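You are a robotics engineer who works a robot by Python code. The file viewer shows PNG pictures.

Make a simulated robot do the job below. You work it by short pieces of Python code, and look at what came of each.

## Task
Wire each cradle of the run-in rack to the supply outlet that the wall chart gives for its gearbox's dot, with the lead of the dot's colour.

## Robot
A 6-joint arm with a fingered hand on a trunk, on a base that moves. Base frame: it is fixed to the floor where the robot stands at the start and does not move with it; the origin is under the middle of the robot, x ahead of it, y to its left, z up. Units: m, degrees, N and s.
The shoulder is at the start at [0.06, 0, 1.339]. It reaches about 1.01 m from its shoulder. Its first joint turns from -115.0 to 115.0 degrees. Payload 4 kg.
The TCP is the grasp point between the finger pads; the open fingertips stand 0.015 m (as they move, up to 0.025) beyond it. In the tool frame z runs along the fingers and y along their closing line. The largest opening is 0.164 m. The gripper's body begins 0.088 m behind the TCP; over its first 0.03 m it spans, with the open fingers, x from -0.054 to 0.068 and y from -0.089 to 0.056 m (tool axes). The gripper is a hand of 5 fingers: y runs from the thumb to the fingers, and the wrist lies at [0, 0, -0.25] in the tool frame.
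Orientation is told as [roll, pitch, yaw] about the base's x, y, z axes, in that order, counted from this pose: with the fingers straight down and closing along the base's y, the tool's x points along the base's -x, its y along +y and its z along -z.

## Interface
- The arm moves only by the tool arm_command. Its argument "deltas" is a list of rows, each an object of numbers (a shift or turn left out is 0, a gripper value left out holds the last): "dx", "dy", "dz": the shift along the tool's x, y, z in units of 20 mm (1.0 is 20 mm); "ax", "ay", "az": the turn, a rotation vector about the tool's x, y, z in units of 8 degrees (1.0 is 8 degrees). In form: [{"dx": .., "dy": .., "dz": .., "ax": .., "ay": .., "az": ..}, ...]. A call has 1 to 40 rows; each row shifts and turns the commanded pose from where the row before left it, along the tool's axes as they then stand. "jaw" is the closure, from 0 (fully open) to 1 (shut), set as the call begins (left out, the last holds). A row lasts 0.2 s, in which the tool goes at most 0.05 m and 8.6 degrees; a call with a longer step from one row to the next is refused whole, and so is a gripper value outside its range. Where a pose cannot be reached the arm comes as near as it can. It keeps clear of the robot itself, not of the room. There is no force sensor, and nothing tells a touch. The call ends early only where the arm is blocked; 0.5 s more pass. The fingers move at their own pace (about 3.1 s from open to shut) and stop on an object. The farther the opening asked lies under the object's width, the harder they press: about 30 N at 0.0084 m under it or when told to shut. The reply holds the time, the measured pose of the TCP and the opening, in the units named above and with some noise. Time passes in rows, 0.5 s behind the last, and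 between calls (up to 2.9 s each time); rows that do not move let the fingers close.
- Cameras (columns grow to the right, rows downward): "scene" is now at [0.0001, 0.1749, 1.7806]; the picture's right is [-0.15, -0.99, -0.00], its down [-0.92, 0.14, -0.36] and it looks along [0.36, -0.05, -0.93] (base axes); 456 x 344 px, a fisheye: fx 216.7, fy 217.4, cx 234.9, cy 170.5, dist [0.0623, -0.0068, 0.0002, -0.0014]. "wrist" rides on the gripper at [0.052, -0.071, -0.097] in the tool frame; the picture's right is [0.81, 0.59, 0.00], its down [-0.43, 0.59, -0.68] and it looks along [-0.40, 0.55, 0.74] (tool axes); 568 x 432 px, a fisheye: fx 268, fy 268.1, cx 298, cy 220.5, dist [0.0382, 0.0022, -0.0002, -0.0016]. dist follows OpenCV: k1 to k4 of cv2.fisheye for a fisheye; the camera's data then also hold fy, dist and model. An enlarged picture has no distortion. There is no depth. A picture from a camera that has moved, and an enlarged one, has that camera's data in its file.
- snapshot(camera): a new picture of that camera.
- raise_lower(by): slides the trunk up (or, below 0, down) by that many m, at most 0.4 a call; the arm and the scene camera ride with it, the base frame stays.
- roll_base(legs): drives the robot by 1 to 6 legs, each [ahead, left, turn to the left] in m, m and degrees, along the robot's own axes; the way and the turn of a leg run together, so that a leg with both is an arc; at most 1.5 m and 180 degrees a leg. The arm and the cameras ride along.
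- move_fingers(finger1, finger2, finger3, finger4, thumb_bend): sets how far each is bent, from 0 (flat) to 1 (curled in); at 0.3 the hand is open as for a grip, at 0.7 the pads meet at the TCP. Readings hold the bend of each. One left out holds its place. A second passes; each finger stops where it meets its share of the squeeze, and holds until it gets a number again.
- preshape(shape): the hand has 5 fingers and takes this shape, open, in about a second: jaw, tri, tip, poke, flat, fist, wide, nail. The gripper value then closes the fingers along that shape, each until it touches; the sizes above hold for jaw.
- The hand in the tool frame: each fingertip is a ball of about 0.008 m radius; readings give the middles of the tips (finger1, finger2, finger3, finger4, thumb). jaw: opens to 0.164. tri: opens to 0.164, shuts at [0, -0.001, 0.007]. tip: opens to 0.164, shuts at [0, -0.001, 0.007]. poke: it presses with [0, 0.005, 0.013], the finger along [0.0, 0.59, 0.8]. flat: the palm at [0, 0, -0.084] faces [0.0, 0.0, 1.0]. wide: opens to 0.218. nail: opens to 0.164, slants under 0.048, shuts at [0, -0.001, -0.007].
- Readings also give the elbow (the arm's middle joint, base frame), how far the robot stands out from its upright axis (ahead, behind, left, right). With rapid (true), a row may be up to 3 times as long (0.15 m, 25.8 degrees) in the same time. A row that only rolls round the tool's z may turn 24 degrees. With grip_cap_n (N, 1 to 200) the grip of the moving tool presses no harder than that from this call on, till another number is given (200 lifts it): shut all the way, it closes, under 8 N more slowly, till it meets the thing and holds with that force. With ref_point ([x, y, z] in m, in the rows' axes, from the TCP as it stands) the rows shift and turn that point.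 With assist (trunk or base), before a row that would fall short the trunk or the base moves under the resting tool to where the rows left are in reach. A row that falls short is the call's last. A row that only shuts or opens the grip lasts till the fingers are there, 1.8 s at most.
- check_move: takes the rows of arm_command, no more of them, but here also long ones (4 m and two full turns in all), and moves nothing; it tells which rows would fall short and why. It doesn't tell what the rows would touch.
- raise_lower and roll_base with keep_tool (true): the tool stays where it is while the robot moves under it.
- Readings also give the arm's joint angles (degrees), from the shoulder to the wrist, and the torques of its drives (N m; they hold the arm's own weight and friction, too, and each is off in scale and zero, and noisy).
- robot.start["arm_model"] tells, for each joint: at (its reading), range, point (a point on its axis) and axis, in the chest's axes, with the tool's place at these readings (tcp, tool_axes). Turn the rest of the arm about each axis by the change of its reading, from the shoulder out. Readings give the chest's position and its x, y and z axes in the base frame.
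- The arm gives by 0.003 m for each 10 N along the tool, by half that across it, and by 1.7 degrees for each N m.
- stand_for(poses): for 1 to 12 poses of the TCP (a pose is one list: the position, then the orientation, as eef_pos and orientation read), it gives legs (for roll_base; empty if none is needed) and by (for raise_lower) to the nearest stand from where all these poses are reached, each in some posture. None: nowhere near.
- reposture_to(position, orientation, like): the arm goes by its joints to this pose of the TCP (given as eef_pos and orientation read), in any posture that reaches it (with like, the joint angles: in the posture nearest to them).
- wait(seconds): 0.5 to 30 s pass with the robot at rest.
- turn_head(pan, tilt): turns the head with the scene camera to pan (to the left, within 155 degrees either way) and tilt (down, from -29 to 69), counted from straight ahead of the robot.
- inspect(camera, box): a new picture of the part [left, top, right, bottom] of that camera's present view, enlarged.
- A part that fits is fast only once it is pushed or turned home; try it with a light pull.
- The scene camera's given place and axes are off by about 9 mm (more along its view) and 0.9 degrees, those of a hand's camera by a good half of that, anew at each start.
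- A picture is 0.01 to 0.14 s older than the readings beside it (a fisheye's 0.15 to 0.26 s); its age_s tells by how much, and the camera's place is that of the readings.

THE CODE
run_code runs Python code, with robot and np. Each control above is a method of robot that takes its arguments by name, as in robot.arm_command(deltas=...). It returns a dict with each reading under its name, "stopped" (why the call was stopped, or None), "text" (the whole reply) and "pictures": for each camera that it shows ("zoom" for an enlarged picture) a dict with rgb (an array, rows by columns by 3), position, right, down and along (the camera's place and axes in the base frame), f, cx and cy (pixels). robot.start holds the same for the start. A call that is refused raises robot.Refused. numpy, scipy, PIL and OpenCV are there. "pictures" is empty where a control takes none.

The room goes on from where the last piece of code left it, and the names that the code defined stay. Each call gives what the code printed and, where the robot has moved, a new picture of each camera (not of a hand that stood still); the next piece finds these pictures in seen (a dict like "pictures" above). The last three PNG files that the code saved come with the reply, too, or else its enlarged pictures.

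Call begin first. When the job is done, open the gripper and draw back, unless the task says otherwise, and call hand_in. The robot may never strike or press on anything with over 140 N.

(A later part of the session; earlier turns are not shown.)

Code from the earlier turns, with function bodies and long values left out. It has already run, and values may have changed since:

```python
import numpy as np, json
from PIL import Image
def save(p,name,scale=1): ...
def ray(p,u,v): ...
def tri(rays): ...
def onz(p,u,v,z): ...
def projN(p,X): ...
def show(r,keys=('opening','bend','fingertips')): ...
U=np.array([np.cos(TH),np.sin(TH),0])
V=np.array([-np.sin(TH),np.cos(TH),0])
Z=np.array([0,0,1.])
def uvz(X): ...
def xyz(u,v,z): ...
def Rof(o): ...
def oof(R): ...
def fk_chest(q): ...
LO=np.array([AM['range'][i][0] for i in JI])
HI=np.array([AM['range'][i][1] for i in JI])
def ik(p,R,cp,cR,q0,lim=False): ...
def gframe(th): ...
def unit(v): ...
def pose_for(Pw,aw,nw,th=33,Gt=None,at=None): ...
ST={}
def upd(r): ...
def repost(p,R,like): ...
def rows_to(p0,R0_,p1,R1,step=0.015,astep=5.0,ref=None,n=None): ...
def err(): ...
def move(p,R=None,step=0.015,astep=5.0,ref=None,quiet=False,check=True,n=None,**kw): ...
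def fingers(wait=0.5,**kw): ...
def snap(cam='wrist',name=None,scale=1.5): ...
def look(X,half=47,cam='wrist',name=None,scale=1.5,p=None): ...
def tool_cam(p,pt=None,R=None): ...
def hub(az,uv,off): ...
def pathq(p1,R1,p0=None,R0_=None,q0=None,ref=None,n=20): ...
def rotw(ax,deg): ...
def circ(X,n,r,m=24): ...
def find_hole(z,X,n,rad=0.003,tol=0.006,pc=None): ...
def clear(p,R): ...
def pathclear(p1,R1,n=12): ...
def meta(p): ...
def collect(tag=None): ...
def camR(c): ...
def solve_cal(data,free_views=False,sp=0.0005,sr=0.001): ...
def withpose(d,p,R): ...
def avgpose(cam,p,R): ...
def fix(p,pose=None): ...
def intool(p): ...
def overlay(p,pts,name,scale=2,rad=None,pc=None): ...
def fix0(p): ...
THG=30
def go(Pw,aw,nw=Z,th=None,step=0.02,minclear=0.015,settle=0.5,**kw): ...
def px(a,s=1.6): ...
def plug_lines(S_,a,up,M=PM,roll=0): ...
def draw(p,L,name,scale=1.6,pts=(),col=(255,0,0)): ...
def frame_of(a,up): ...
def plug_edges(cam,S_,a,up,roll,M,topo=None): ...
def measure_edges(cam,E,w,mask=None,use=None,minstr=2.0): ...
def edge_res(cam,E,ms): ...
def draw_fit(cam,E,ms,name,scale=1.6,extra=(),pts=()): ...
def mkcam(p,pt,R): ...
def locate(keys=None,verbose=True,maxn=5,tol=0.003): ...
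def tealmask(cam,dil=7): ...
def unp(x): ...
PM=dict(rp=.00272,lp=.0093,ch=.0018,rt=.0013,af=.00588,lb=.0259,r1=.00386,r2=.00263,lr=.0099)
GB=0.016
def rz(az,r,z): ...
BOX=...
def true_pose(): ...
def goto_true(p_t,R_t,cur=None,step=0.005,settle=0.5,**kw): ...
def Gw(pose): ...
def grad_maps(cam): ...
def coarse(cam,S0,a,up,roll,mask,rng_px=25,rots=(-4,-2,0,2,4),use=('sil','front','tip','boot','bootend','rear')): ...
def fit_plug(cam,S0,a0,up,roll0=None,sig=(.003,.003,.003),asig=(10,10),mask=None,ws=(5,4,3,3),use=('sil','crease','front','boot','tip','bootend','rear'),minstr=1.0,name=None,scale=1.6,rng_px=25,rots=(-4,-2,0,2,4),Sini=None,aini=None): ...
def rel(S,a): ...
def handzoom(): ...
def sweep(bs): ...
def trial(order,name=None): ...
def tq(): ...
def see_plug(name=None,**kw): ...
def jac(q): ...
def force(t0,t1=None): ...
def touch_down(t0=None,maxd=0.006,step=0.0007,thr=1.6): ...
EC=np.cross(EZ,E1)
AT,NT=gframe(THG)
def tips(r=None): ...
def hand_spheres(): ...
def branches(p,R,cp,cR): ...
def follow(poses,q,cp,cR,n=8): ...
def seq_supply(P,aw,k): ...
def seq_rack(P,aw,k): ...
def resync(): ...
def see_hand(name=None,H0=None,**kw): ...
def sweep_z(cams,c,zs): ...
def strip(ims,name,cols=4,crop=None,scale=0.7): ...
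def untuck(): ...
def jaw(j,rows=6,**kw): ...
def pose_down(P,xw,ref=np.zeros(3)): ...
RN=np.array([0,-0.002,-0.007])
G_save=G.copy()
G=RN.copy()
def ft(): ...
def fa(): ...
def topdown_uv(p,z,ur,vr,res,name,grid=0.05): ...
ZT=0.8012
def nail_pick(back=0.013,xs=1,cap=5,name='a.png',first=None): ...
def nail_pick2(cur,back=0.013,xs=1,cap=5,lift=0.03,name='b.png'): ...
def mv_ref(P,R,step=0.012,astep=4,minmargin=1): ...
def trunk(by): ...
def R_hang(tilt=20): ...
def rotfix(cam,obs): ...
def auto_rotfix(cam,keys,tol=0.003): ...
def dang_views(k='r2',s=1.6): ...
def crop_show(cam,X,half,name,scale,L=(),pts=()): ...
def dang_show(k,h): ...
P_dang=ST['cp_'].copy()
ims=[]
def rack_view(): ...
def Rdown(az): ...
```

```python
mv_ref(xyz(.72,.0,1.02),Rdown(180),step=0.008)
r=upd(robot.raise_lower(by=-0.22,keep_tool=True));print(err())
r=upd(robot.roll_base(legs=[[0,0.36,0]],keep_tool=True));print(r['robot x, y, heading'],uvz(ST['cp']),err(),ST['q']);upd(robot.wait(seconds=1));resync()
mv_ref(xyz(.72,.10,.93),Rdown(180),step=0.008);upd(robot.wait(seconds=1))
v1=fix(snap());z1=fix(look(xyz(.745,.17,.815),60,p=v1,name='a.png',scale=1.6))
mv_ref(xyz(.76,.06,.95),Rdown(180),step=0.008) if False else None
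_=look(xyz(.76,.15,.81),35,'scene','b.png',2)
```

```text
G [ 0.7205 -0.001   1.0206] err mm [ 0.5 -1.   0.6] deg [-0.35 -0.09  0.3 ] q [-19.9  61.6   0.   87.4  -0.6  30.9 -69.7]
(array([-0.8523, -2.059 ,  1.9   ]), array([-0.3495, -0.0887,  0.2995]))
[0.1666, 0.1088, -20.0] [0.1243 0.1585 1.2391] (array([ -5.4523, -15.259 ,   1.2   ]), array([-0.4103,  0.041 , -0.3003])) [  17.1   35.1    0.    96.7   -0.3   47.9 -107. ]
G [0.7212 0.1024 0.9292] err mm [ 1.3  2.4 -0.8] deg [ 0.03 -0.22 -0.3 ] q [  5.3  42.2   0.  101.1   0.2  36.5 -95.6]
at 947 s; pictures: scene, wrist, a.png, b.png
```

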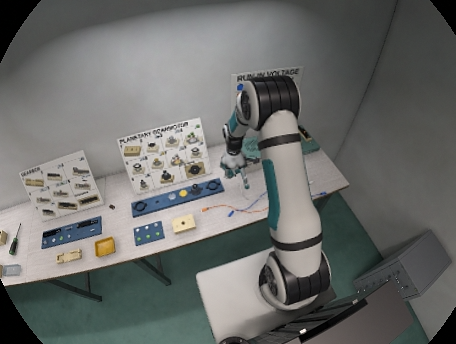

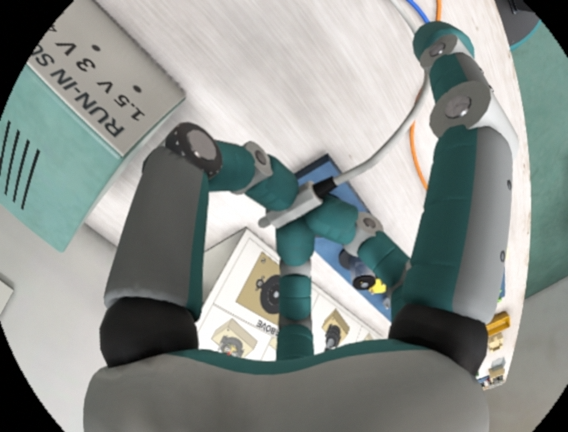

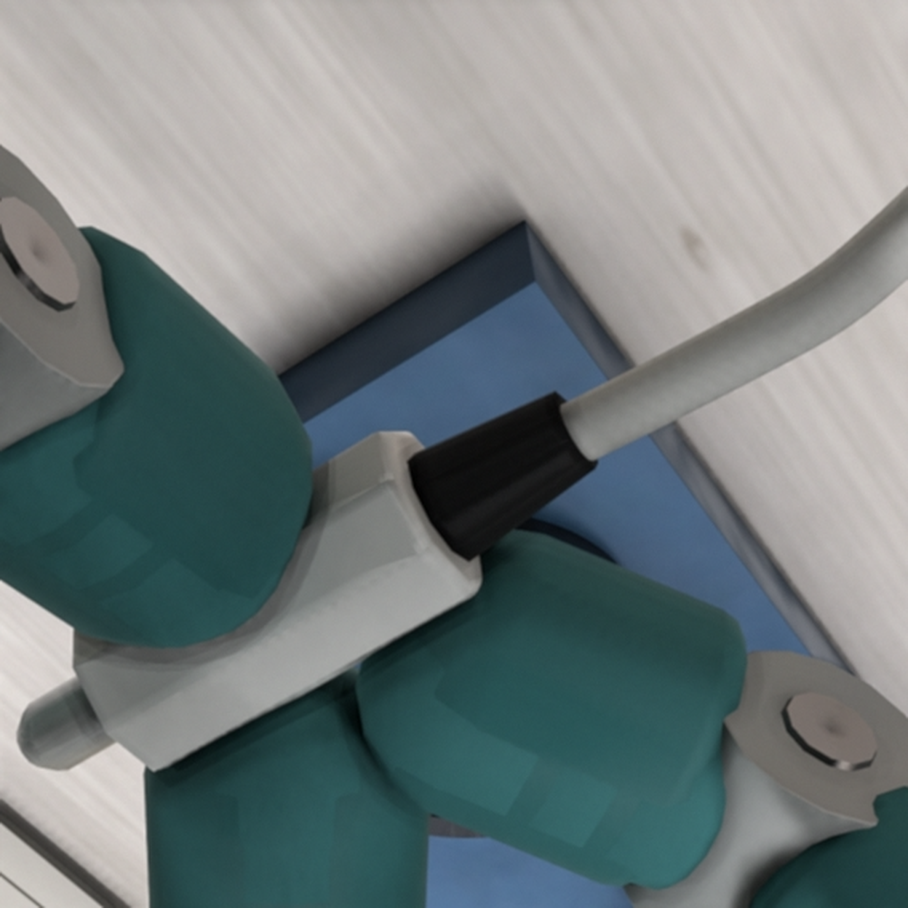

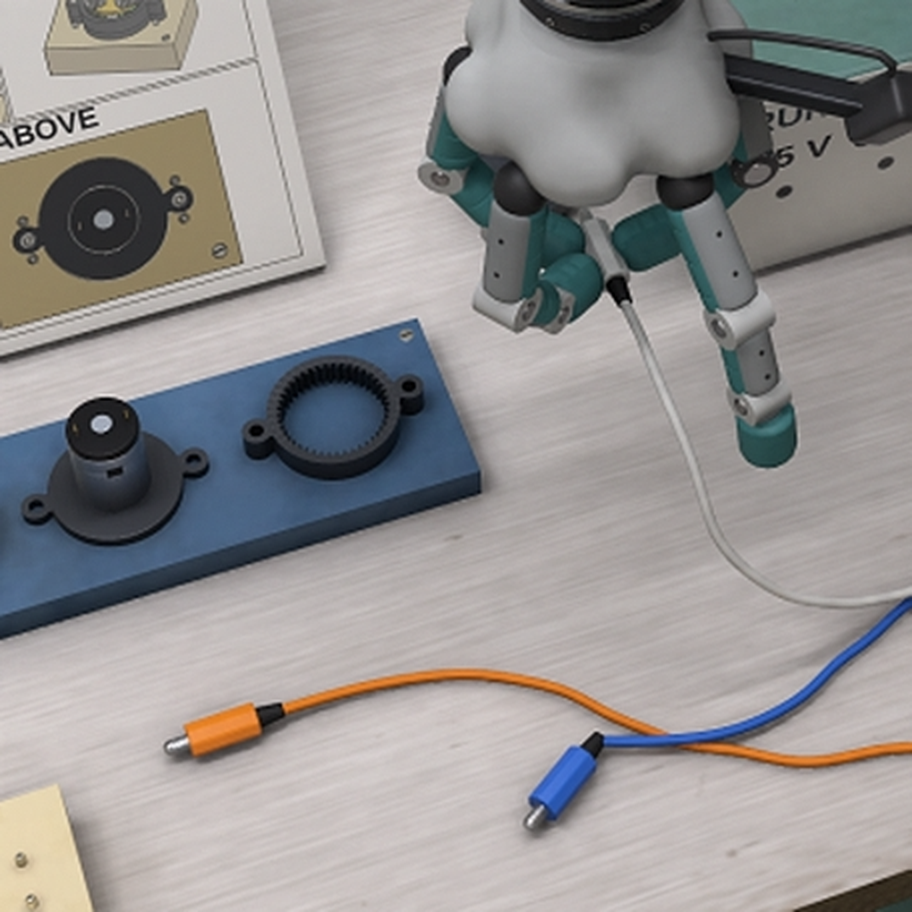

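```python
mv_ref(xyz(.745,.03,.97),Rdown(180),step=0.008);upd(robot.wait(seconds=1))
pc=locate()
zc=mkcam(look(xyz(.79,.02,.90),45,p=pc),*pc['tool'])
def box_lines(u0,u1,v0,v1,z0,z1):
    P_=lambda u,v,z:xyz(u,v,z)
    return [[P_(u0,v0,z1),P_(u0,v1,z1),P_(u1,v1,z1),P_(u1,v0,z1),P_(u0,v0,z1)],[P_(u0,v1,z0),P_(u0,v1,z1)],[P_(u0,v0,z0),P_(u0,v0,z1)],[P_(u0,v0,z0),P_(u0,v1,z0)]]
def dense(L,n=30): return [np.concatenate([np.linspace(a,b,n) for a,b in zip(l[:-1],l[1:])]) for l in L]
draw(zc,dense(box_lines(.7822,.93,-.207,.027,ZT,.905)),'a.png',1.6)
draw(pc,dense(box_lines(.7822,.93,-.207,.027,ZT,.905)),'b.png',2)
```

```text
G [0.7455 0.0337 0.9684] err mm [ 0.5  3.8 -1.6] deg [ 0.03 -0.22 -0.3 ] q [  11.8   41.9    0.    94.     0.3   43.9 -102.2]
locate ['s1', 's2', 's3'] corr mm [-0.36 -1.16  0.1 ] deg [-0.023  0.013  0.004] res 0.4
at 950 s; pictures: scene, wrist, a.png, b.png
```

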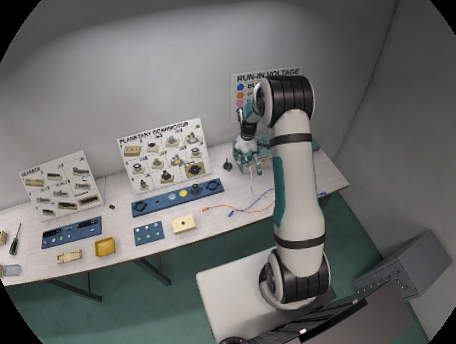

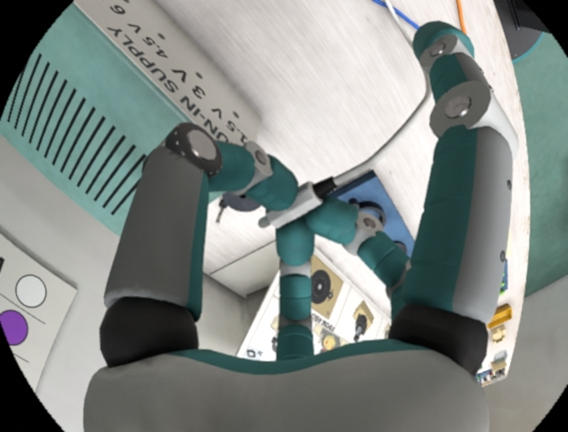

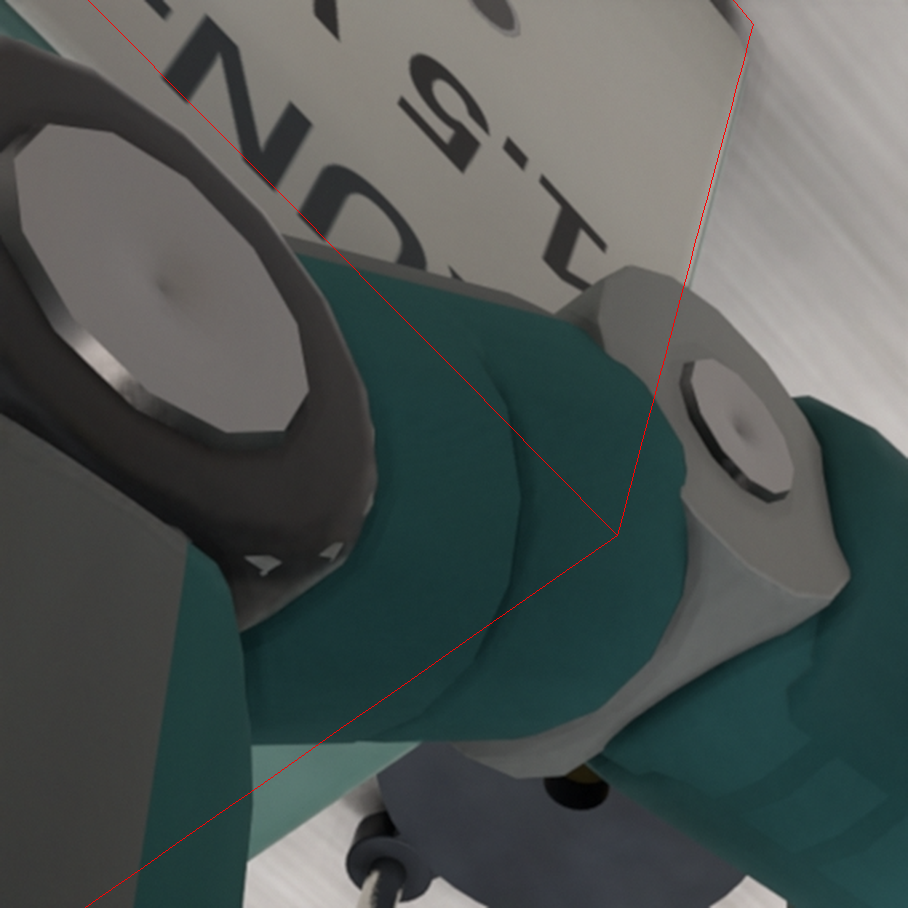

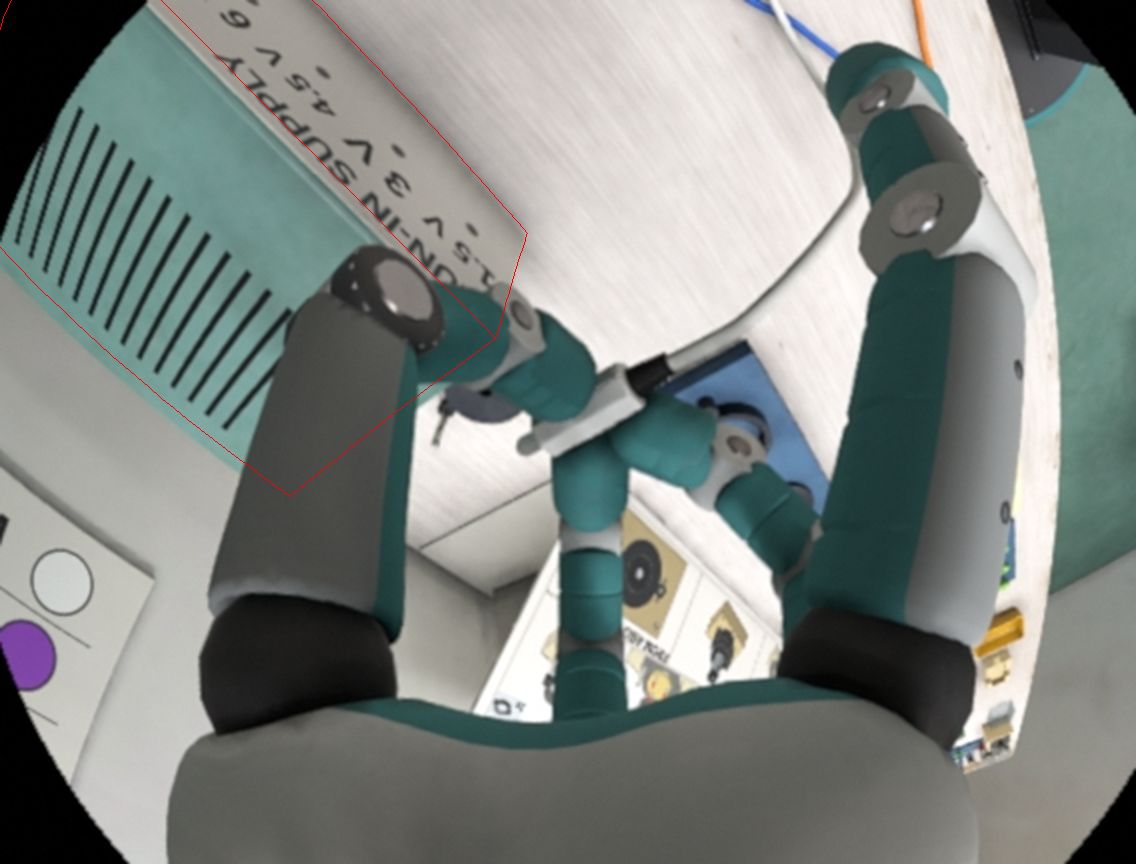

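```python
def onu(p,a,b,u):
    o,d=ray(p,a,b);return o+d*(u-o@U)/(d@U)
print(uvz(onu(zc,*px((55,48)),.7822)),uvz(onu(zc,*px((5,3)),.7822)),uvz(onu(zc,*px((700,262)),.7822)))
for zt in (.912,.914):
    print(uvz(onz(zc,*px((248,860)),zt)),uvz(onz(zc,*px((418,746)),zt)),uvz(onz(pc,*px((243,470),2),zt)),uvz(onz(pc,*px((0,262),2),zt)))
print(uvz(onu(v1,128,151,.7822)),uvz(onz(v1,60,252,.913)))
topdown_uv(v1,.913,(.76,.96),(-.1,.08),0.00025,'a.png',grid=0.02)
```

```text
[ 0.7822 -0.0225  0.9127] [ 0.7822 -0.0262  0.9131] [0.7822 0.028  0.8567]
[0.8241 0.029  0.912 ] [0.8044 0.0292 0.912 ] [ 0.9252 -0.0015  0.912 ] [ 0.9278 -0.1589  0.912 ]
[0.8225 0.0282 0.914 ] [0.8029 0.0284 0.914 ] [ 0.9222 -0.0019  0.914 ] [ 0.9247 -0.1572  0.914 ]
[0.7822 0.0291 0.9056] [0.9258 0.0283 0.913 ]
at 950 s; pictures: a.png
```

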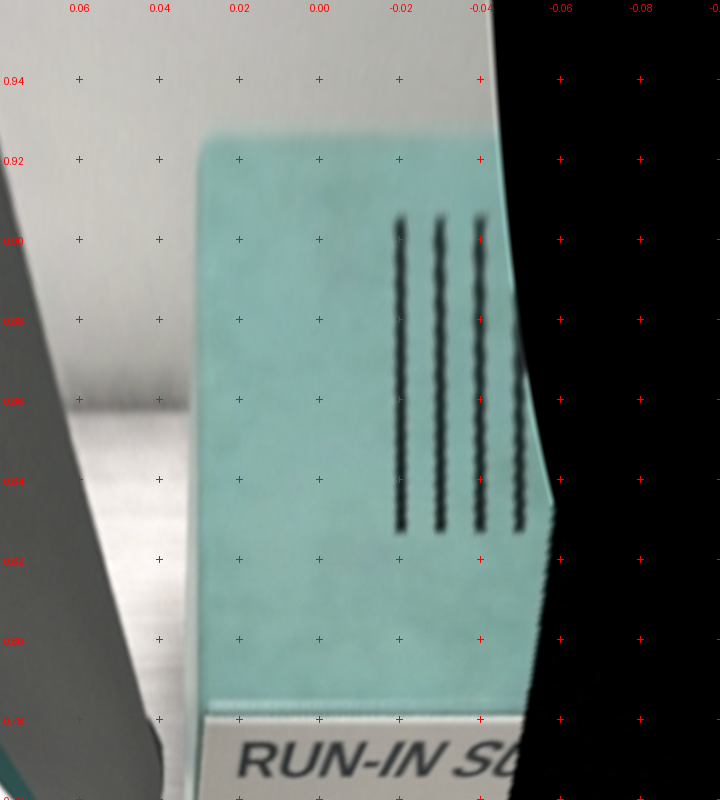

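```python
import inspect as _i
print(PM,G,G_save,AT,NT,EC,GB,THG,BOX)
ps=robot.snapshot(camera='scene')['pictures']['scene'];pw=snap()
Image.fromarray(np.asarray(ps['rgb']).astype(np.uint8)).resize((912,688),Image.LANCZOS).save('a.png')
Image.fromarray(np.asarray(pw['rgb']).astype(np.uint8)).resize((908,691),Image.LANCZOS).save('b.png')
```

```text
{'rp': 0.00272, 'lp': 0.0093, 'ch': 0.0018, 'rt': 0.0013, 'af': 0.00588, 'lb': 0.0259, 'r1': 0.00386, 'r2': 0.00263, 'lr': 0.0099} [ 0.    -0.002 -0.007] [ 0.     -0.0048  0.0072] [ 0.    -0.866  0.5  ] [ 0.    -0.5   -0.866] [ 1.  0. -0.] 0.016 30 [((0.782, 0.97), (-0.208, 0.03), (0, 0.905)), ((0.79, 1.02), (-0.485, -0.238), (0, 0.8385)), ((0.853, 1.02), (-0.46, -0.26), (0, 0.87)), ((0.49, 1.04), (-0.49, 2), (0, 0.801)), ((1.02, 2), (-2, 2), (0, 3)), ((0.86, 1.04), (0.16, 0.7), (0, 1.2)), ((0.755, 0.86), (0.145, 0.65), (0, 0.86))]
at 950 s; pictures: a.png, b.png
```

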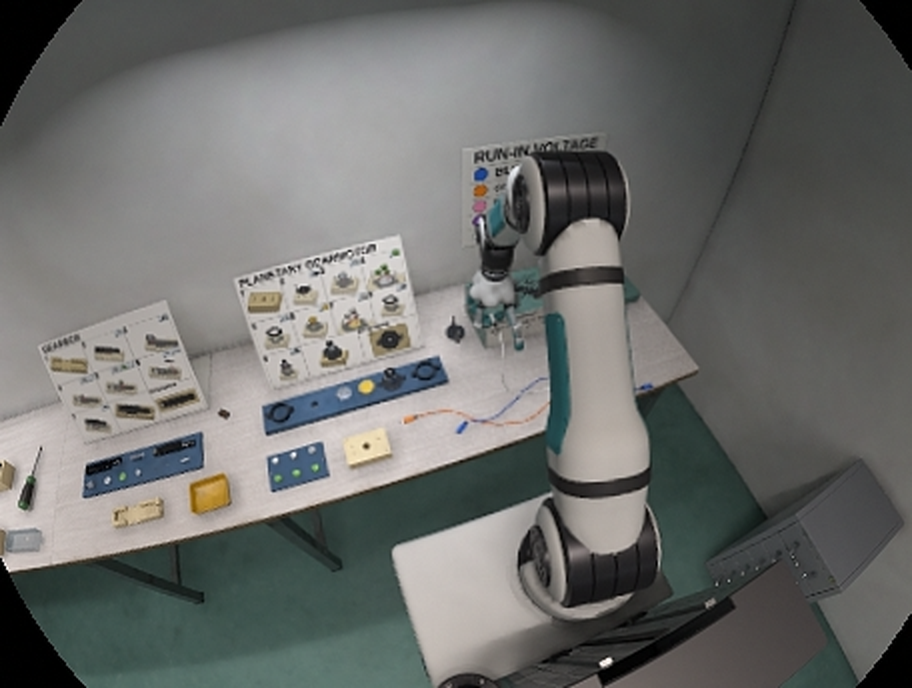

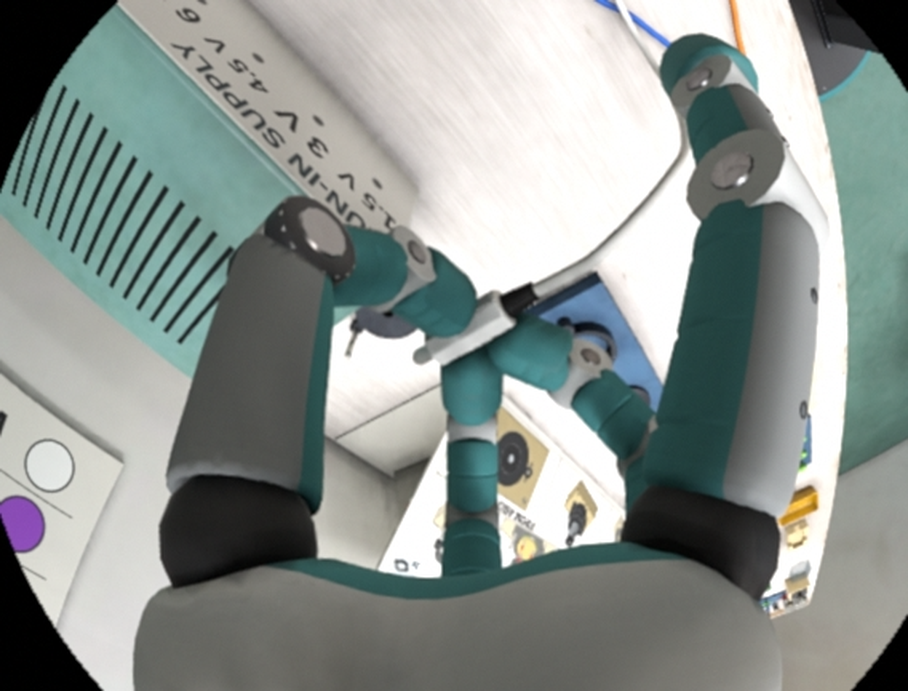

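```python
BOX[0]=((0.782,0.93),(-0.208,0.03),(0,0.913))
R=Rdown(180)
mv_ref(xyz(0.80,0.02,0.96),R);upd(robot.wait(seconds=0.5))
pA=fix(snap())
mv_ref(xyz(0.86,0.012,0.95),R);upd(robot.wait(seconds=0.5))
pB=fix(snap())
L=[[xyz(0.782,0.029,0.913),xyz(0.85,0.029,0.913),xyz(0.926,0.029,0.913),xyz(0.926,-0.05,0.913),xyz(0.926,-0.1,0.913)],[xyz(0.782,0.029,0.913),xyz(0.782,-0.02,0.913),xyz(0.782,-0.07,0.913),xyz(0.782,-0.14,0.913),xyz(0.782,-0.208,0.913)]]
draw(pA,L,'a.png');draw(pB,L,'b.png');print(fa())
```

```text
G [0.8008 0.0246 0.9598] err mm [ 0.8  4.6 -0.2] deg [ 0.06 -0.13 -0.3 ] q [  11.7   50.2    0.    80.1    0.2   49.6 -102. ]
G [0.8597 0.0139 0.9489] err mm [-0.3  1.9 -1.1] deg [ 0.06 -0.13 -0.2 ] q [  11.4   61.     0.    61.1    0.2   57.7 -101.6]
[[89, -29, 4], [8, 11, -9], [-8, 10, -8], [-90, -29, 6], [0, -13, -7]]
at 954 s; pictures: scene, wrist, a.png, b.png
```

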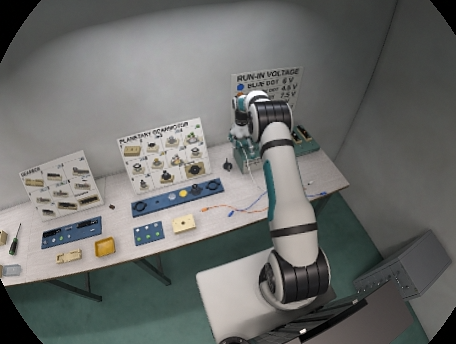

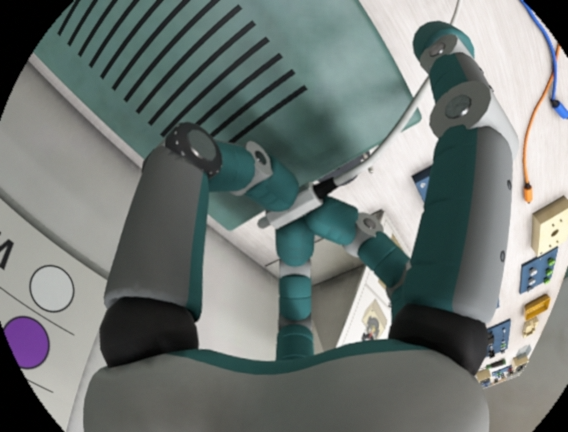

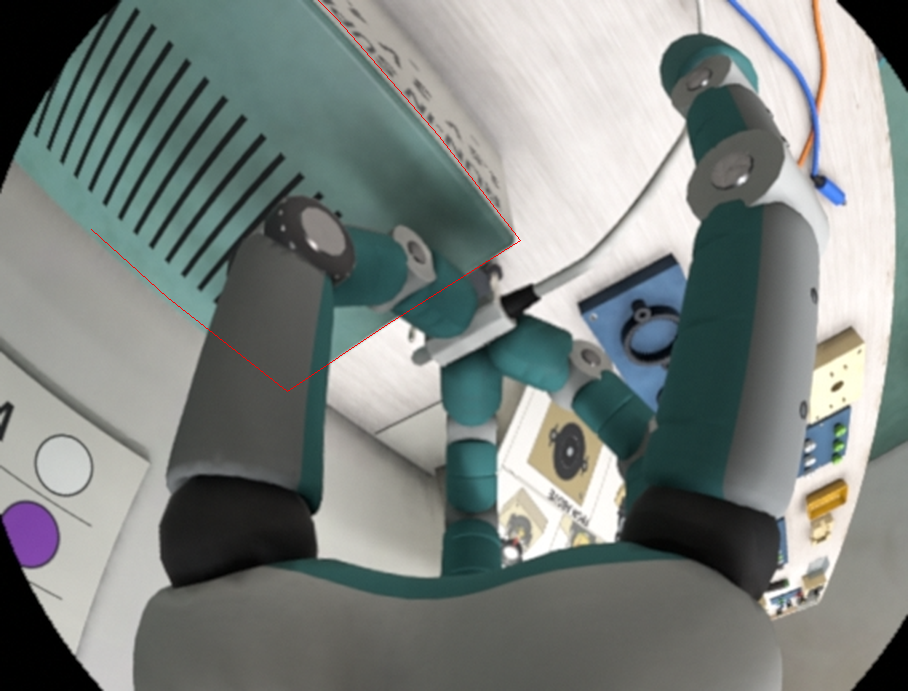

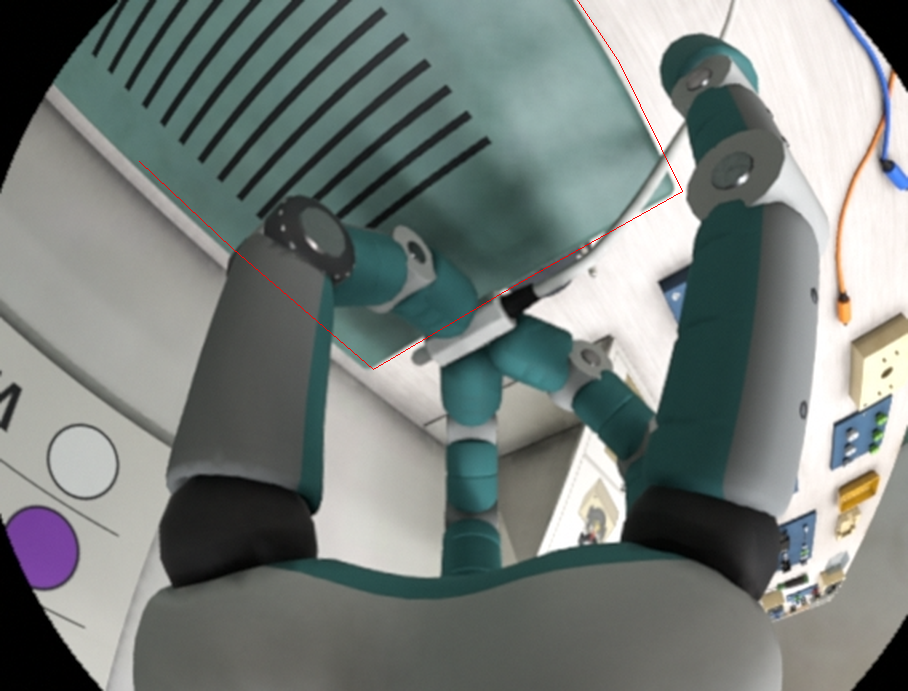

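```python
HB=[240,140,360,260]
mv_ref(xyz(0.854,0.010,0.927),R,step=0.006);upd(robot.wait(seconds=0.5))
cur=true_pose();print(uvz(Gw(cur)))
goto_true(*pose_down(xyz(0.854,0.010,0.9245),-U,RN),cur)
t0=tq();ok=touch_down(t0,maxd=0.007,step=0.001,thr=1.6)
save(handzoom(),'a.png',1.5)
```

```text
G [0.8539 0.0118 0.9267] err mm [-0.1  1.9 -0.3] deg [ 0.06 -0.13 -0.3 ] q [  11.6   62.1    0.    62.7    0.2   55.  -101.9]
[0.8541 0.0116 0.9273]
G [0.8546 0.0094 0.9231] err mm [ 0.7  1.1 -1.1] deg [ 0.11 -0.3  -0.05] q [  11.8   62.6    0.    62.2    0.2   55.  -102.5]
1.0 cmd z 0.9232 [0.8545 0.0099 0.9231] [-0.5  0.   0.4] [ 0.32  0.   -0.11]
2.0 cmd z 0.9222 [0.8537 0.0103 0.9221] [-0.1 -0.1  0.2] [ 0.01  0.04 -0.01]
3.0 cmd z 0.9212 [0.8538 0.0106 0.921 ] [ 0.7 -0.1  2.4] [2.32 0.03 0.19]
at 959 s; pictures: scene, wrist, a.png
```

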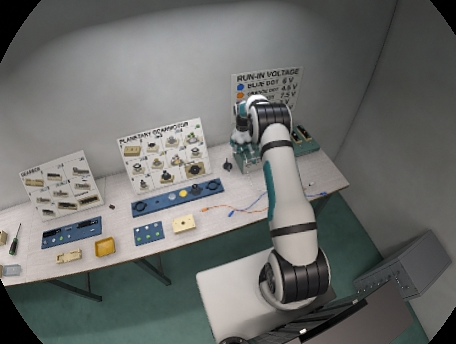

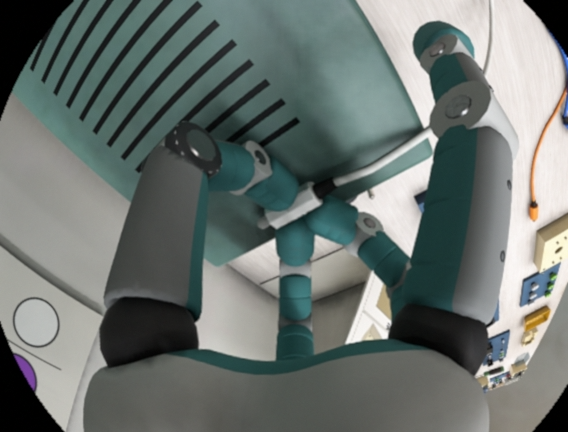

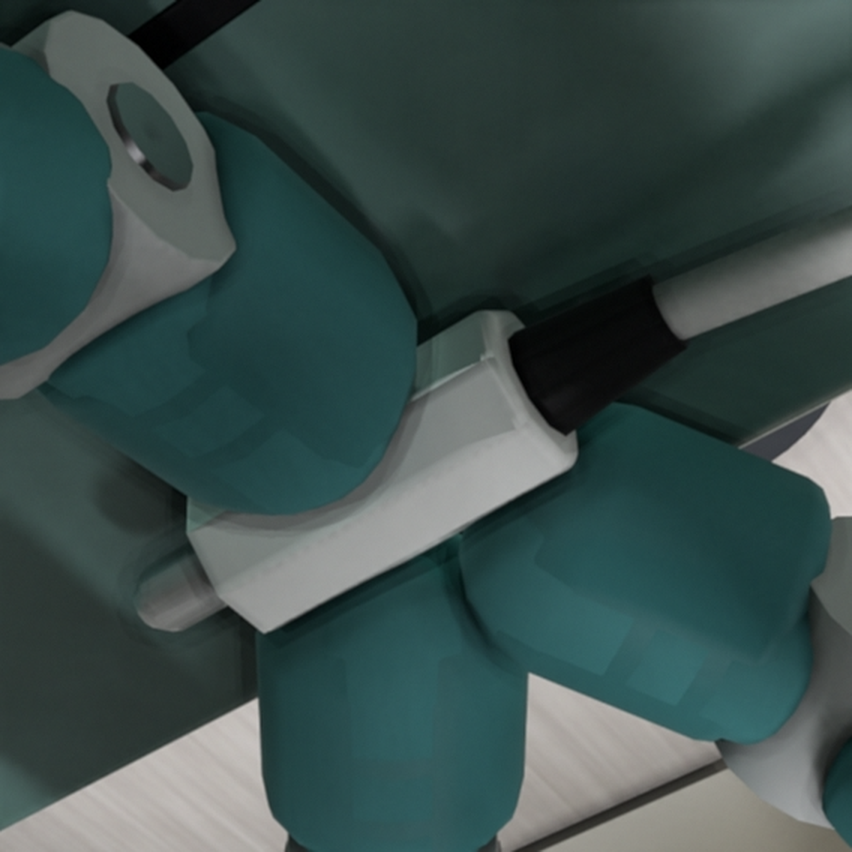

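```python
move(ST['cp_']+0.0007*Z,quiet=True)
ims=[]
jaw(1.0,3,grip_cap_n=5);ims.append(handzoom());print(ST['r']['opening'],ft())
jaw(0.9,4);ims.append(handzoom());print(ST['r']['opening'],ft())
upd(robot.wait(seconds=1.5));ims.append(handzoom());print(ST['r']['opening'],ft())
upd(robot.wait(seconds=3));ims.append(handzoom());print(ST['r']['opening'],ft())
strip(ims,'a.png')
```

```text
0.0113 [[9.6, 10.1, -8.0], [-8.5, 11.1, -7.8], [0.2, -13.4, -7.5]]
0.0174 [[10.0, 12.1, -7.5], [-9.3, 13.3, -7.4], [-0.2, -17.9, -7.2]]
0.0171 [[10.0, 12.1, -7.5], [-8.4, 12.4, -8.9], [-0.2, -17.9, -7.2]]
0.0172 [[10.0, 12.1, -7.5], [-8.4, 12.4, -8.9], [-0.2, -17.9, -7.2]]
at 966 s; pictures: scene, wrist, a.png
```

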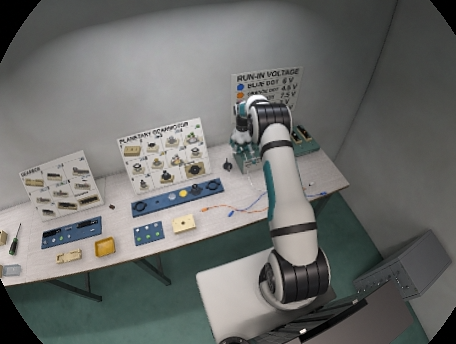

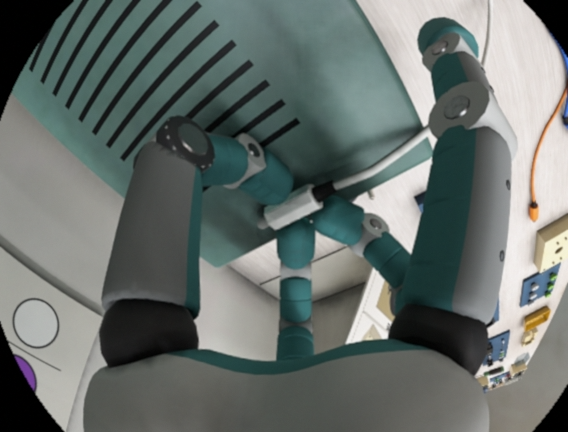

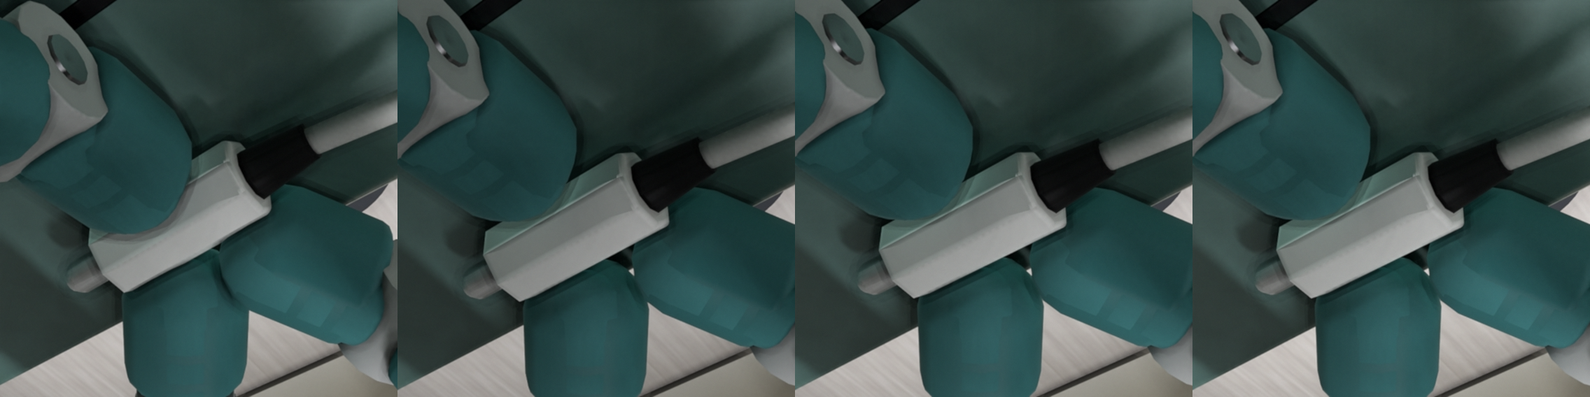

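```python
ims=[]
jaw(0.84,4);upd(robot.wait(seconds=1));ims.append(handzoom());print(ST['r']['opening'],ft())
move(ST['cp_']+0.004*Z,quiet=True);upd(robot.wait(seconds=1));ims.append(handzoom())
move(ST['cp_']+0.026*Z,step=0.008);upd(robot.wait(seconds=1));ims.append(handzoom())
upd(robot.wait(seconds=5));ims.append(handzoom())
strip(ims,'a.png')
ZS=0.9125;ZP=ZS+0.006
PL=dict(S=xyz(0.867,0.011,ZP),a=U.copy(),roll=None)
cur=see_plug('b.png')
```

```text
0.0256 [[12.3, 16.9, -6.5], [-11.3, 17.3, -7.5], [0.7, -20.9, -6.5]]
G [0.8531 0.0112 0.9498] err mm [-0.8  2.9 -2.1] deg [ 0.08 -0.39 -0.05] q [  11.7   59.8    0.    63.3    0.2   56.6 -102.5]
plug [0.8675 0.0125 0.9185] [ 0.9862 -0.1656 -0.0065] score 30.1 66 [ 0.36  0.27 -1.37] [-0.4  9.6]
at 977 s; pictures: scene, wrist, a.png, b.png
```

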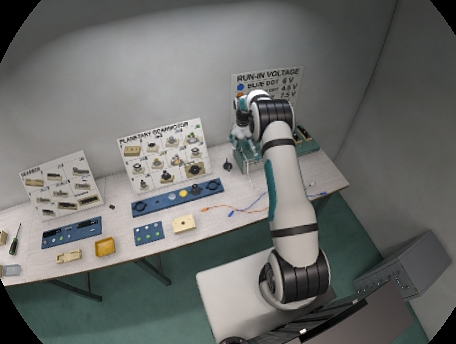

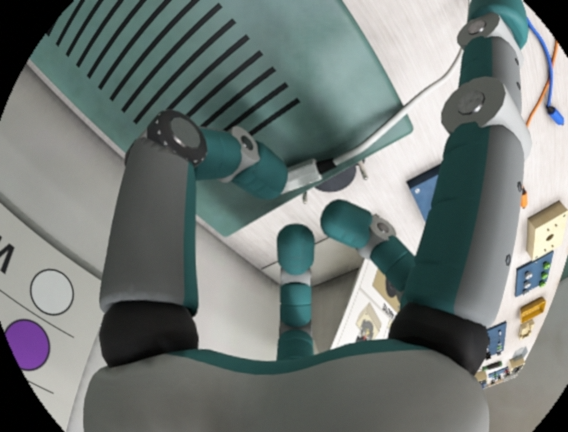

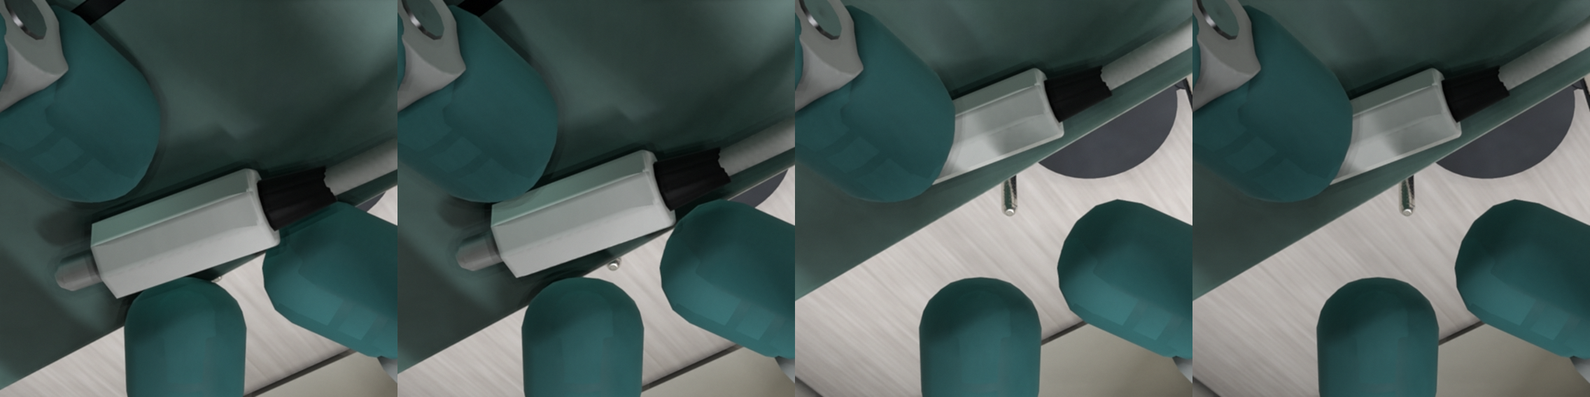

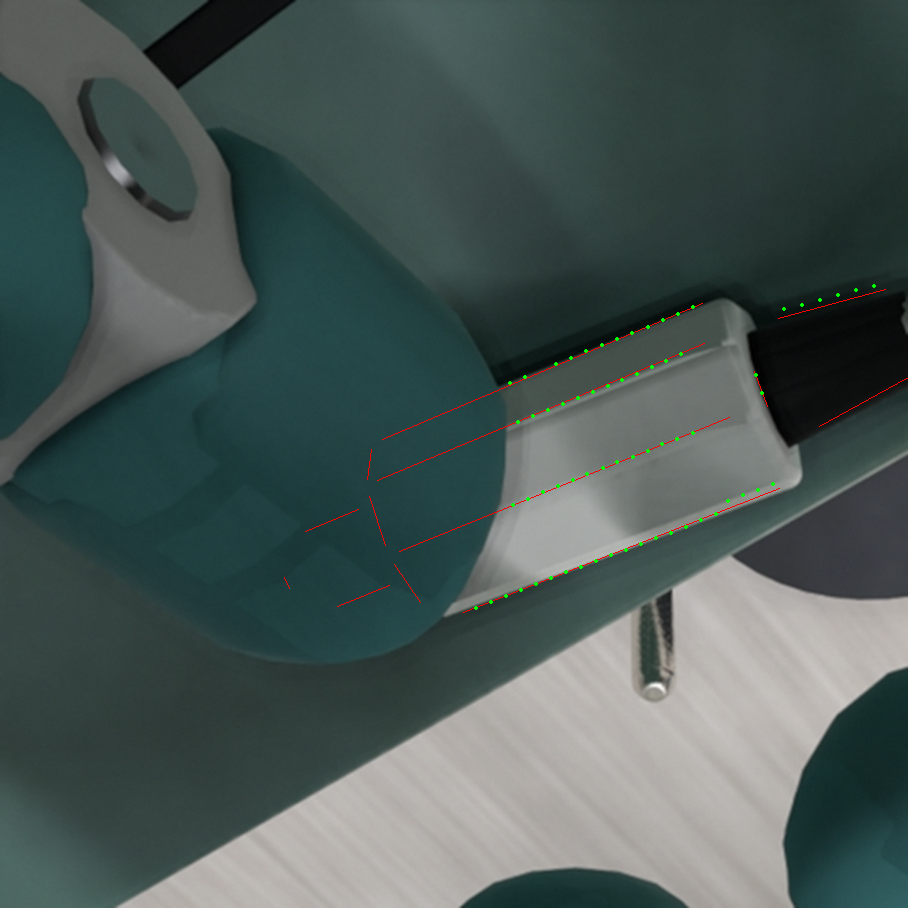

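```python
print(LO,HI)
move(ST['cp_']+0.07*Z,step=0.015)
G=G_save.copy()
for dz in (-0.1,0,0.1,0.2):
  print('dz',dz)
  for P,n in ((xyz(0.85,0.02,0.96),Z),(xyz(0.85,0.025,0.92),Z),(xyz(0.85,0.025,0.92),rotw(U,-25)@Z),(xyz(0.74,0.0,0.92),Z),(xyz(0.74,0.0,0.853),Z),(xyz(0.767,0.0,0.853),Z),(xyz(0.767,-0.135,0.853),Z)):
    p_,R_=pose_for(P,U,n,THG)
    print(uvz(P),uvz(n),[q.round(0) for q in branches(p_,R_,ST['cp']+dz*Z,ST['cR'])])
```

```text
[-112.  -18.    2. -164.  -81. -172.] [112. 155. 147. 164.  81. 172.]
G [0.8559 0.0104 1.0215] err mm [ 2.   2.1 -0.4] deg [ 0.08 -0.39 -0.05] q [  11.7   54.1    0.    63.     0.2   62.7 -102.4]
dz -0.1
[0.85 0.02 0.96] [0. 0. 1.] [array([ 14.,  32.,   0.,  99.,  21.,  21., 148.]), array([  14.,   32.,    0.,   99., -159.,  -21.,  -32.])]
[0.85  0.025 0.92 ] [0. 0. 1.] [array([ 14.,  36.,   0., 100.,  26.,  17., 143.]), array([  14.,   36.,    0.,  100., -154.,  -17.,  -37.])]
[0.85  0.025 0.92 ] [-0.      0.4226  0.9063] [array([   4.,   36.,    0.,  103.,  -71.,   20., -127.]), array([  4.,  36.,   0., 103., 109., -20.,  53.])]
[0.74 0.   0.92] [0. 0. 1.] [array([ 20.,  24.,   0., 119.,  53.,  13., 109.]), array([  20.,   24.,    0.,  119., -127.,  -13.,  -71.])]
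[0.74  0.    0.853] [0. 0. 1.] [array([ 20.,  33.,   0., 118.,  92.,  10.,  70.]), array([  20.,   33.,    0.,  118.,  -88.,  -10., -110.])]
[ 0.767 -0.     0.853] [0. 0. 1.] [array([ 19.,  36.,   0., 114.,  79.,  10.,  84.]), array([  19.,   36.,    0.,  114., -101.,  -10.,  -96.])]
[ 0.767 -0.135  0.853] [0. 0. 1.] [array([ 33.,  42.,   0., 101.,  57.,  19.,  95.]), array([  33.,   42.,    0.,  101., -123.,  -19.,  -85.])]
dz 0
[0.85 0.02 0.96] [0. 0. 1.] [array([ 14.,  43.,   0.,  99.,  38.,  12., 130.]), array([  14.,   43.,    0.,   99., -142.,  -12.,  -50.])]
[0.85  0.025 0.92 ] [0. 0. 1.] [array([ 14.,  47.,   0.,  98.,  52.,   9., 116.]), array([  14.,   47.,    0.,   98., -128.,   -9.,  -64.])]
[0.85  0.025 0.92 ] [-0.      0.4226  0.9063] [array([   4.,   48.,    0.,  100.,  -97.,   19., -100.]), array([  4.,  48.,   0., 100.,  83., -19.,  80.])]
[0.74 0.   0.92] [0. 0. 1.] [array([ 20.,  38.,   0., 117., 111.,  11.,  51.]), array([  20.,   38.,    0.,  117.,  -69.,  -11., -129.])]
[0.74  0.    0.853] [0. 0. 1.] [array([ 20.,  48.,   0., 114., 135.,  14.,  26.]), array([  20.,   48.,    0.,  114.,  -45.,  -14., -154.])]
[ 0.767 -0.     0.853] [0. 0. 1.] [array([ 19.,  50.,   0., 109., 127.,  12.,  35.]), array([  19.,   50.,    0.,  109.,  -53.,  -12., -145.])]
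[ 0.767 -0.135  0.853] [0. 0. 1.] [array([33., 55.,  0., 97., 81., 16., 70.]), array([  33.,   55.,    0.,   97.,  -99.,  -16., -110.])]
dz 0.1
[0.85 0.02 0.96] [0. 0. 1.] [array([14., 55.,  0., 94., 80.,  7., 87.]), array([  14.,   55.,    0.,   94., -100.,   -7.,  -93.])]
[0.85  0.025 0.92 ] [0. 0. 1.] [array([ 14.,  60.,   0.,  92., 101.,   7.,  66.]), array([  14.,   60.,    0.,   92.,  -79.,   -7., -114.])]
[0.85  0.025 0.92 ] [-0.      0.4226  0.9063] [array([   4.,   62.,    0.,   93., -115.,   21.,  -81.]), array([  4.,  62.,   0.,  93.,  65., -21.,  99.])]
[0.74 0.   0.92] [0. 0. 1.] [array([ 20.,  53.,   0., 111., 141.,  16.,  20.]), array([  20.,   53.,    0.,  111.,  -39.,  -16., -160.])]
[0.74  0.    0.853] [0. 0. 1.] [array([ 20.,  63.,   0., 105., 148.,  20.,  12.]), array([  20.,   63.,    0.,  105.,  -32.,  -20., -168.])]
[ 0.767 -0.     0.853] [0. 0. 1.] [array([ 19.,  65.,   0., 100., 144.,  17.,  17.]), array([  19.,   65.,    0.,  100.,  -36.,  -17., -163.])]
[ 0.767 -0.135  0.853] [0. 0. 1.] [array([ 33.,  69.,   0.,  88., 100.,  16.,  51.]), array([  33.,   69.,    0.,   88.,  -80.,  -16., -129.])]
dz 0.2
[0.85 0.02 0.96] [0. 0. 1.] [array([ 14.,  69.,   0.,  86., 119.,   8.,  48.]), array([  14.,   69.,    0.,   86.,  -61.,   -8., -132.])]
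[0.85  0.025 0.92 ] [0. 0. 1.] [array([ 14.,  75.,   0.,  81., 128.,   9.,  40.]), array([  14.,   75.,    0.,   81.,  -52.,   -9., -140.])]
[0.85  0.025 0.92 ] [-0.      0.4226  0.9063] [array([   4.,   77.,    0.,   82., -123.,   23.,  -72.]), array([  4.,  77.,   0.,  82.,  57., -23., 108.])]
[0.74 0.   0.92] [0. 0. 1.] [array([ 20.,  69.,   0., 101., 150.,  21.,  10.]), array([  20.,   69.,    0.,  101.,  -30.,  -21., -170.])]
[0.74  0.    0.853] [0. 0. 1.] [array([ 20.,  79.,   0.,  92., 152.,  22.,   8.])]
[ 0.767 -0.     0.853] [0. 0. 1.] [array([ 19.,  80.,   0.,  88., 149.,  19.,  13.]), array([  19.,   80.,    0.,   88.,  -31.,  -19., -167.])]
[ 0.767 -0.135  0.853] [0. 0. 1.] [array([ 33.,  84.,   0.,  75., 106.,  17.,  44.]), array([  33.,   84.,    0.,   75.,  -74.,  -17., -136.])]
at 979 s; pictures: scene, wrist
```

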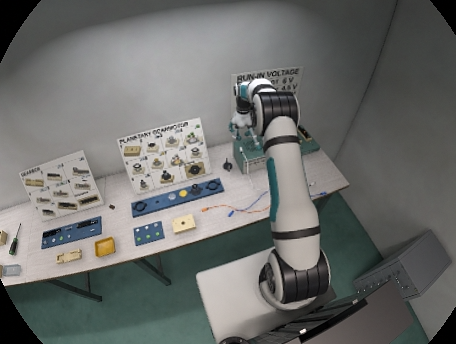

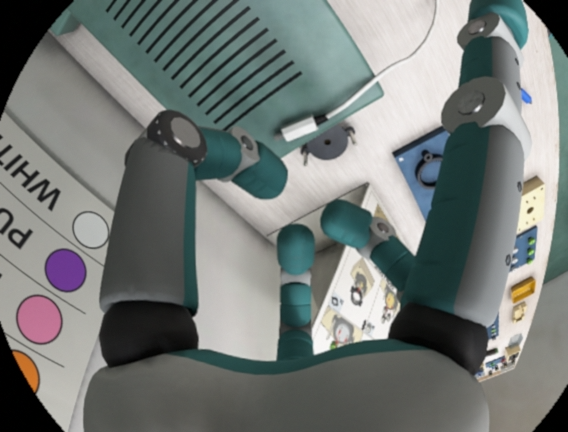

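```python
print(uvz(ST['cp']))
def nroll(r): return rotw(U,-r)@Z
def seqA(sock,rr=15):
    S=[(xyz(0.85,0.02,0.96),0),(xyz(0.85,0.02,0.92),0),(xyz(0.85,0.025,0.92),28),(xyz(0.85,0.025,0.95),28),(xyz(0.73,0.0,0.95),rr),(xyz(0.73,sock,0.853),rr),(xyz(0.767,sock,0.853),rr)]
    return [pose_for(P,U,nroll(r),THG) for P,r in S]
for du in (0,-0.06):
 for dv in (-0.15,-0.22,-0.3,-0.38):
  for dz in (-0.15,0,0.15):
    cp=ST['cp']+du*U+dv*V+dz*Z;out=[]
    for sock in (0,-0.135):
        ps=seqA(sock);best=None
        for q in branches(*ps[0],cp,ST['cR']):
            f=follow(ps,q,cp,ST['cR'],n=4)
            if f is not None and (best is None or f[0]>best[0]): best=f
        out.append(None if best is None else (round(best[0]),round(best[1]),best[3].round(0).astype(int).tolist()))
    print(du,dv,dz,out)
```

```text
[0.1248 0.1587 1.2393]
0 -0.15 -0.15 [None, None]
0 -0.15 0 [None, None]
0 -0.15 0.15 [None, None]
0 -0.22 -0.15 [(9, 20, [-15, 29, 0, 117, -71, 21, -104]), (9, 12, [2, 27, 0, 120, -82, 12, -107])]
0 -0.22 0 [(25, 6, [-15, 50, 0, 111, -111, 22, -62]), (17, 6, [2, 49, 0, 114, -139, 18, -49])]
0 -0.22 0.15 [(21, 6, [-15, 73, 0, 96, 53, -25, 136]), (21, 6, [2, 72, 0, 99, 29, -25, 144])]
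0 -0.3 -0.15 [(23, 23, [-24, 32, 0, 112, -64, 27, -104]), (21, 17, [-8, 28, 0, 119, -77, 17, -105])]
0 -0.3 0 [(30, 11, [-24, 52, 0, 106, -93, 24, -72]), (27, 11, [-8, 49, 0, 113, -123, 20, -56])]
0 -0.3 0.15 [(39, 8, [-24, 74, 0, 91, -109, 26, -54]), (25, 8, [-8, 72, 0, 98, 42, -26, 140])]
0 -0.38 -0.15 [(25, 28, [-32, 36, 0, 104, -57, 33, -105]), (25, 23, [-18, 30, 0, 115, -69, 23, -104])]
0 -0.38 0 [(33, 16, [-32, 55, 0, 98, -77, 28, -81]), (31, 16, [-18, 51, 0, 109, -105, 22, -65])]
0 -0.38 0.15 [(37, 12, [-32, 77, 0, 83, 90, -27, 113]), (36, 12, [-18, 73, 0, 95, -122, 25, -47])]
-0.06 -0.15 -0.15 [None, None]
-0.06 -0.15 0 [None, None]
-0.06 -0.15 0.15 [(1, 2, [-6, 76, 0, 87, -126, 20, -55]), (1, 2, [9, 76, 0, 85, -150, 16, -45])]
-0.06 -0.22 -0.15 [(6, 22, [-13, 35, 0, 105, -60, 22, -118]), (6, 12, [2, 34, 0, 108, -60, 14, -130])]
-0.06 -0.22 0 [(14, 12, [-13, 55, 0, 99, -94, 19, -81]), (14, 12, [1, 53, 0, 102, -119, 14, -69])]
-0.06 -0.22 0.15 [(41, 5, [-13, 76, 0, 84, -112, 21, -62]), (26, 5, [1, 75, 0, 87, 42, -18, 131])]
-0.06 -0.3 -0.15 [(17, 27, [-22, 38, 0, 100, -56, 28, -116]), (17, 18, [-7, 34, 0, 107, -62, 19, -121])]
-0.06 -0.3 0 [(29, 16, [-22, 57, 0, 94, -80, 23, -89]), (29, 16, [-7, 54, 0, 101, -104, 17, -76])]
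-0.06 -0.3 0.15 [(41, 10, [-22, 78, 0, 79, -94, 23, -73]), (31, 10, [-7, 76, 0, 86, -124, 20, -56])]
-0.06 -0.38 -0.15 [(22, 32, [-29, 42, 0, 93, -51, 34, -115]), (22, 23, [-16, 36, 0, 104, -59, 24, -117])]
-0.06 -0.38 0 [(30, 21, [-29, 60, 0, 87, -67, 28, -96]), (30, 21, [-16, 55, 0, 98, -90, 21, -84])]
-0.06 -0.38 0.15 [(32, 16, [-29, 81, 0, 70, -77, 27, -85]), (32, 16, [-16, 77, 0, 83, -107, 21, -65])]
at 979 s; pictures: none, as the robot has not moved
```

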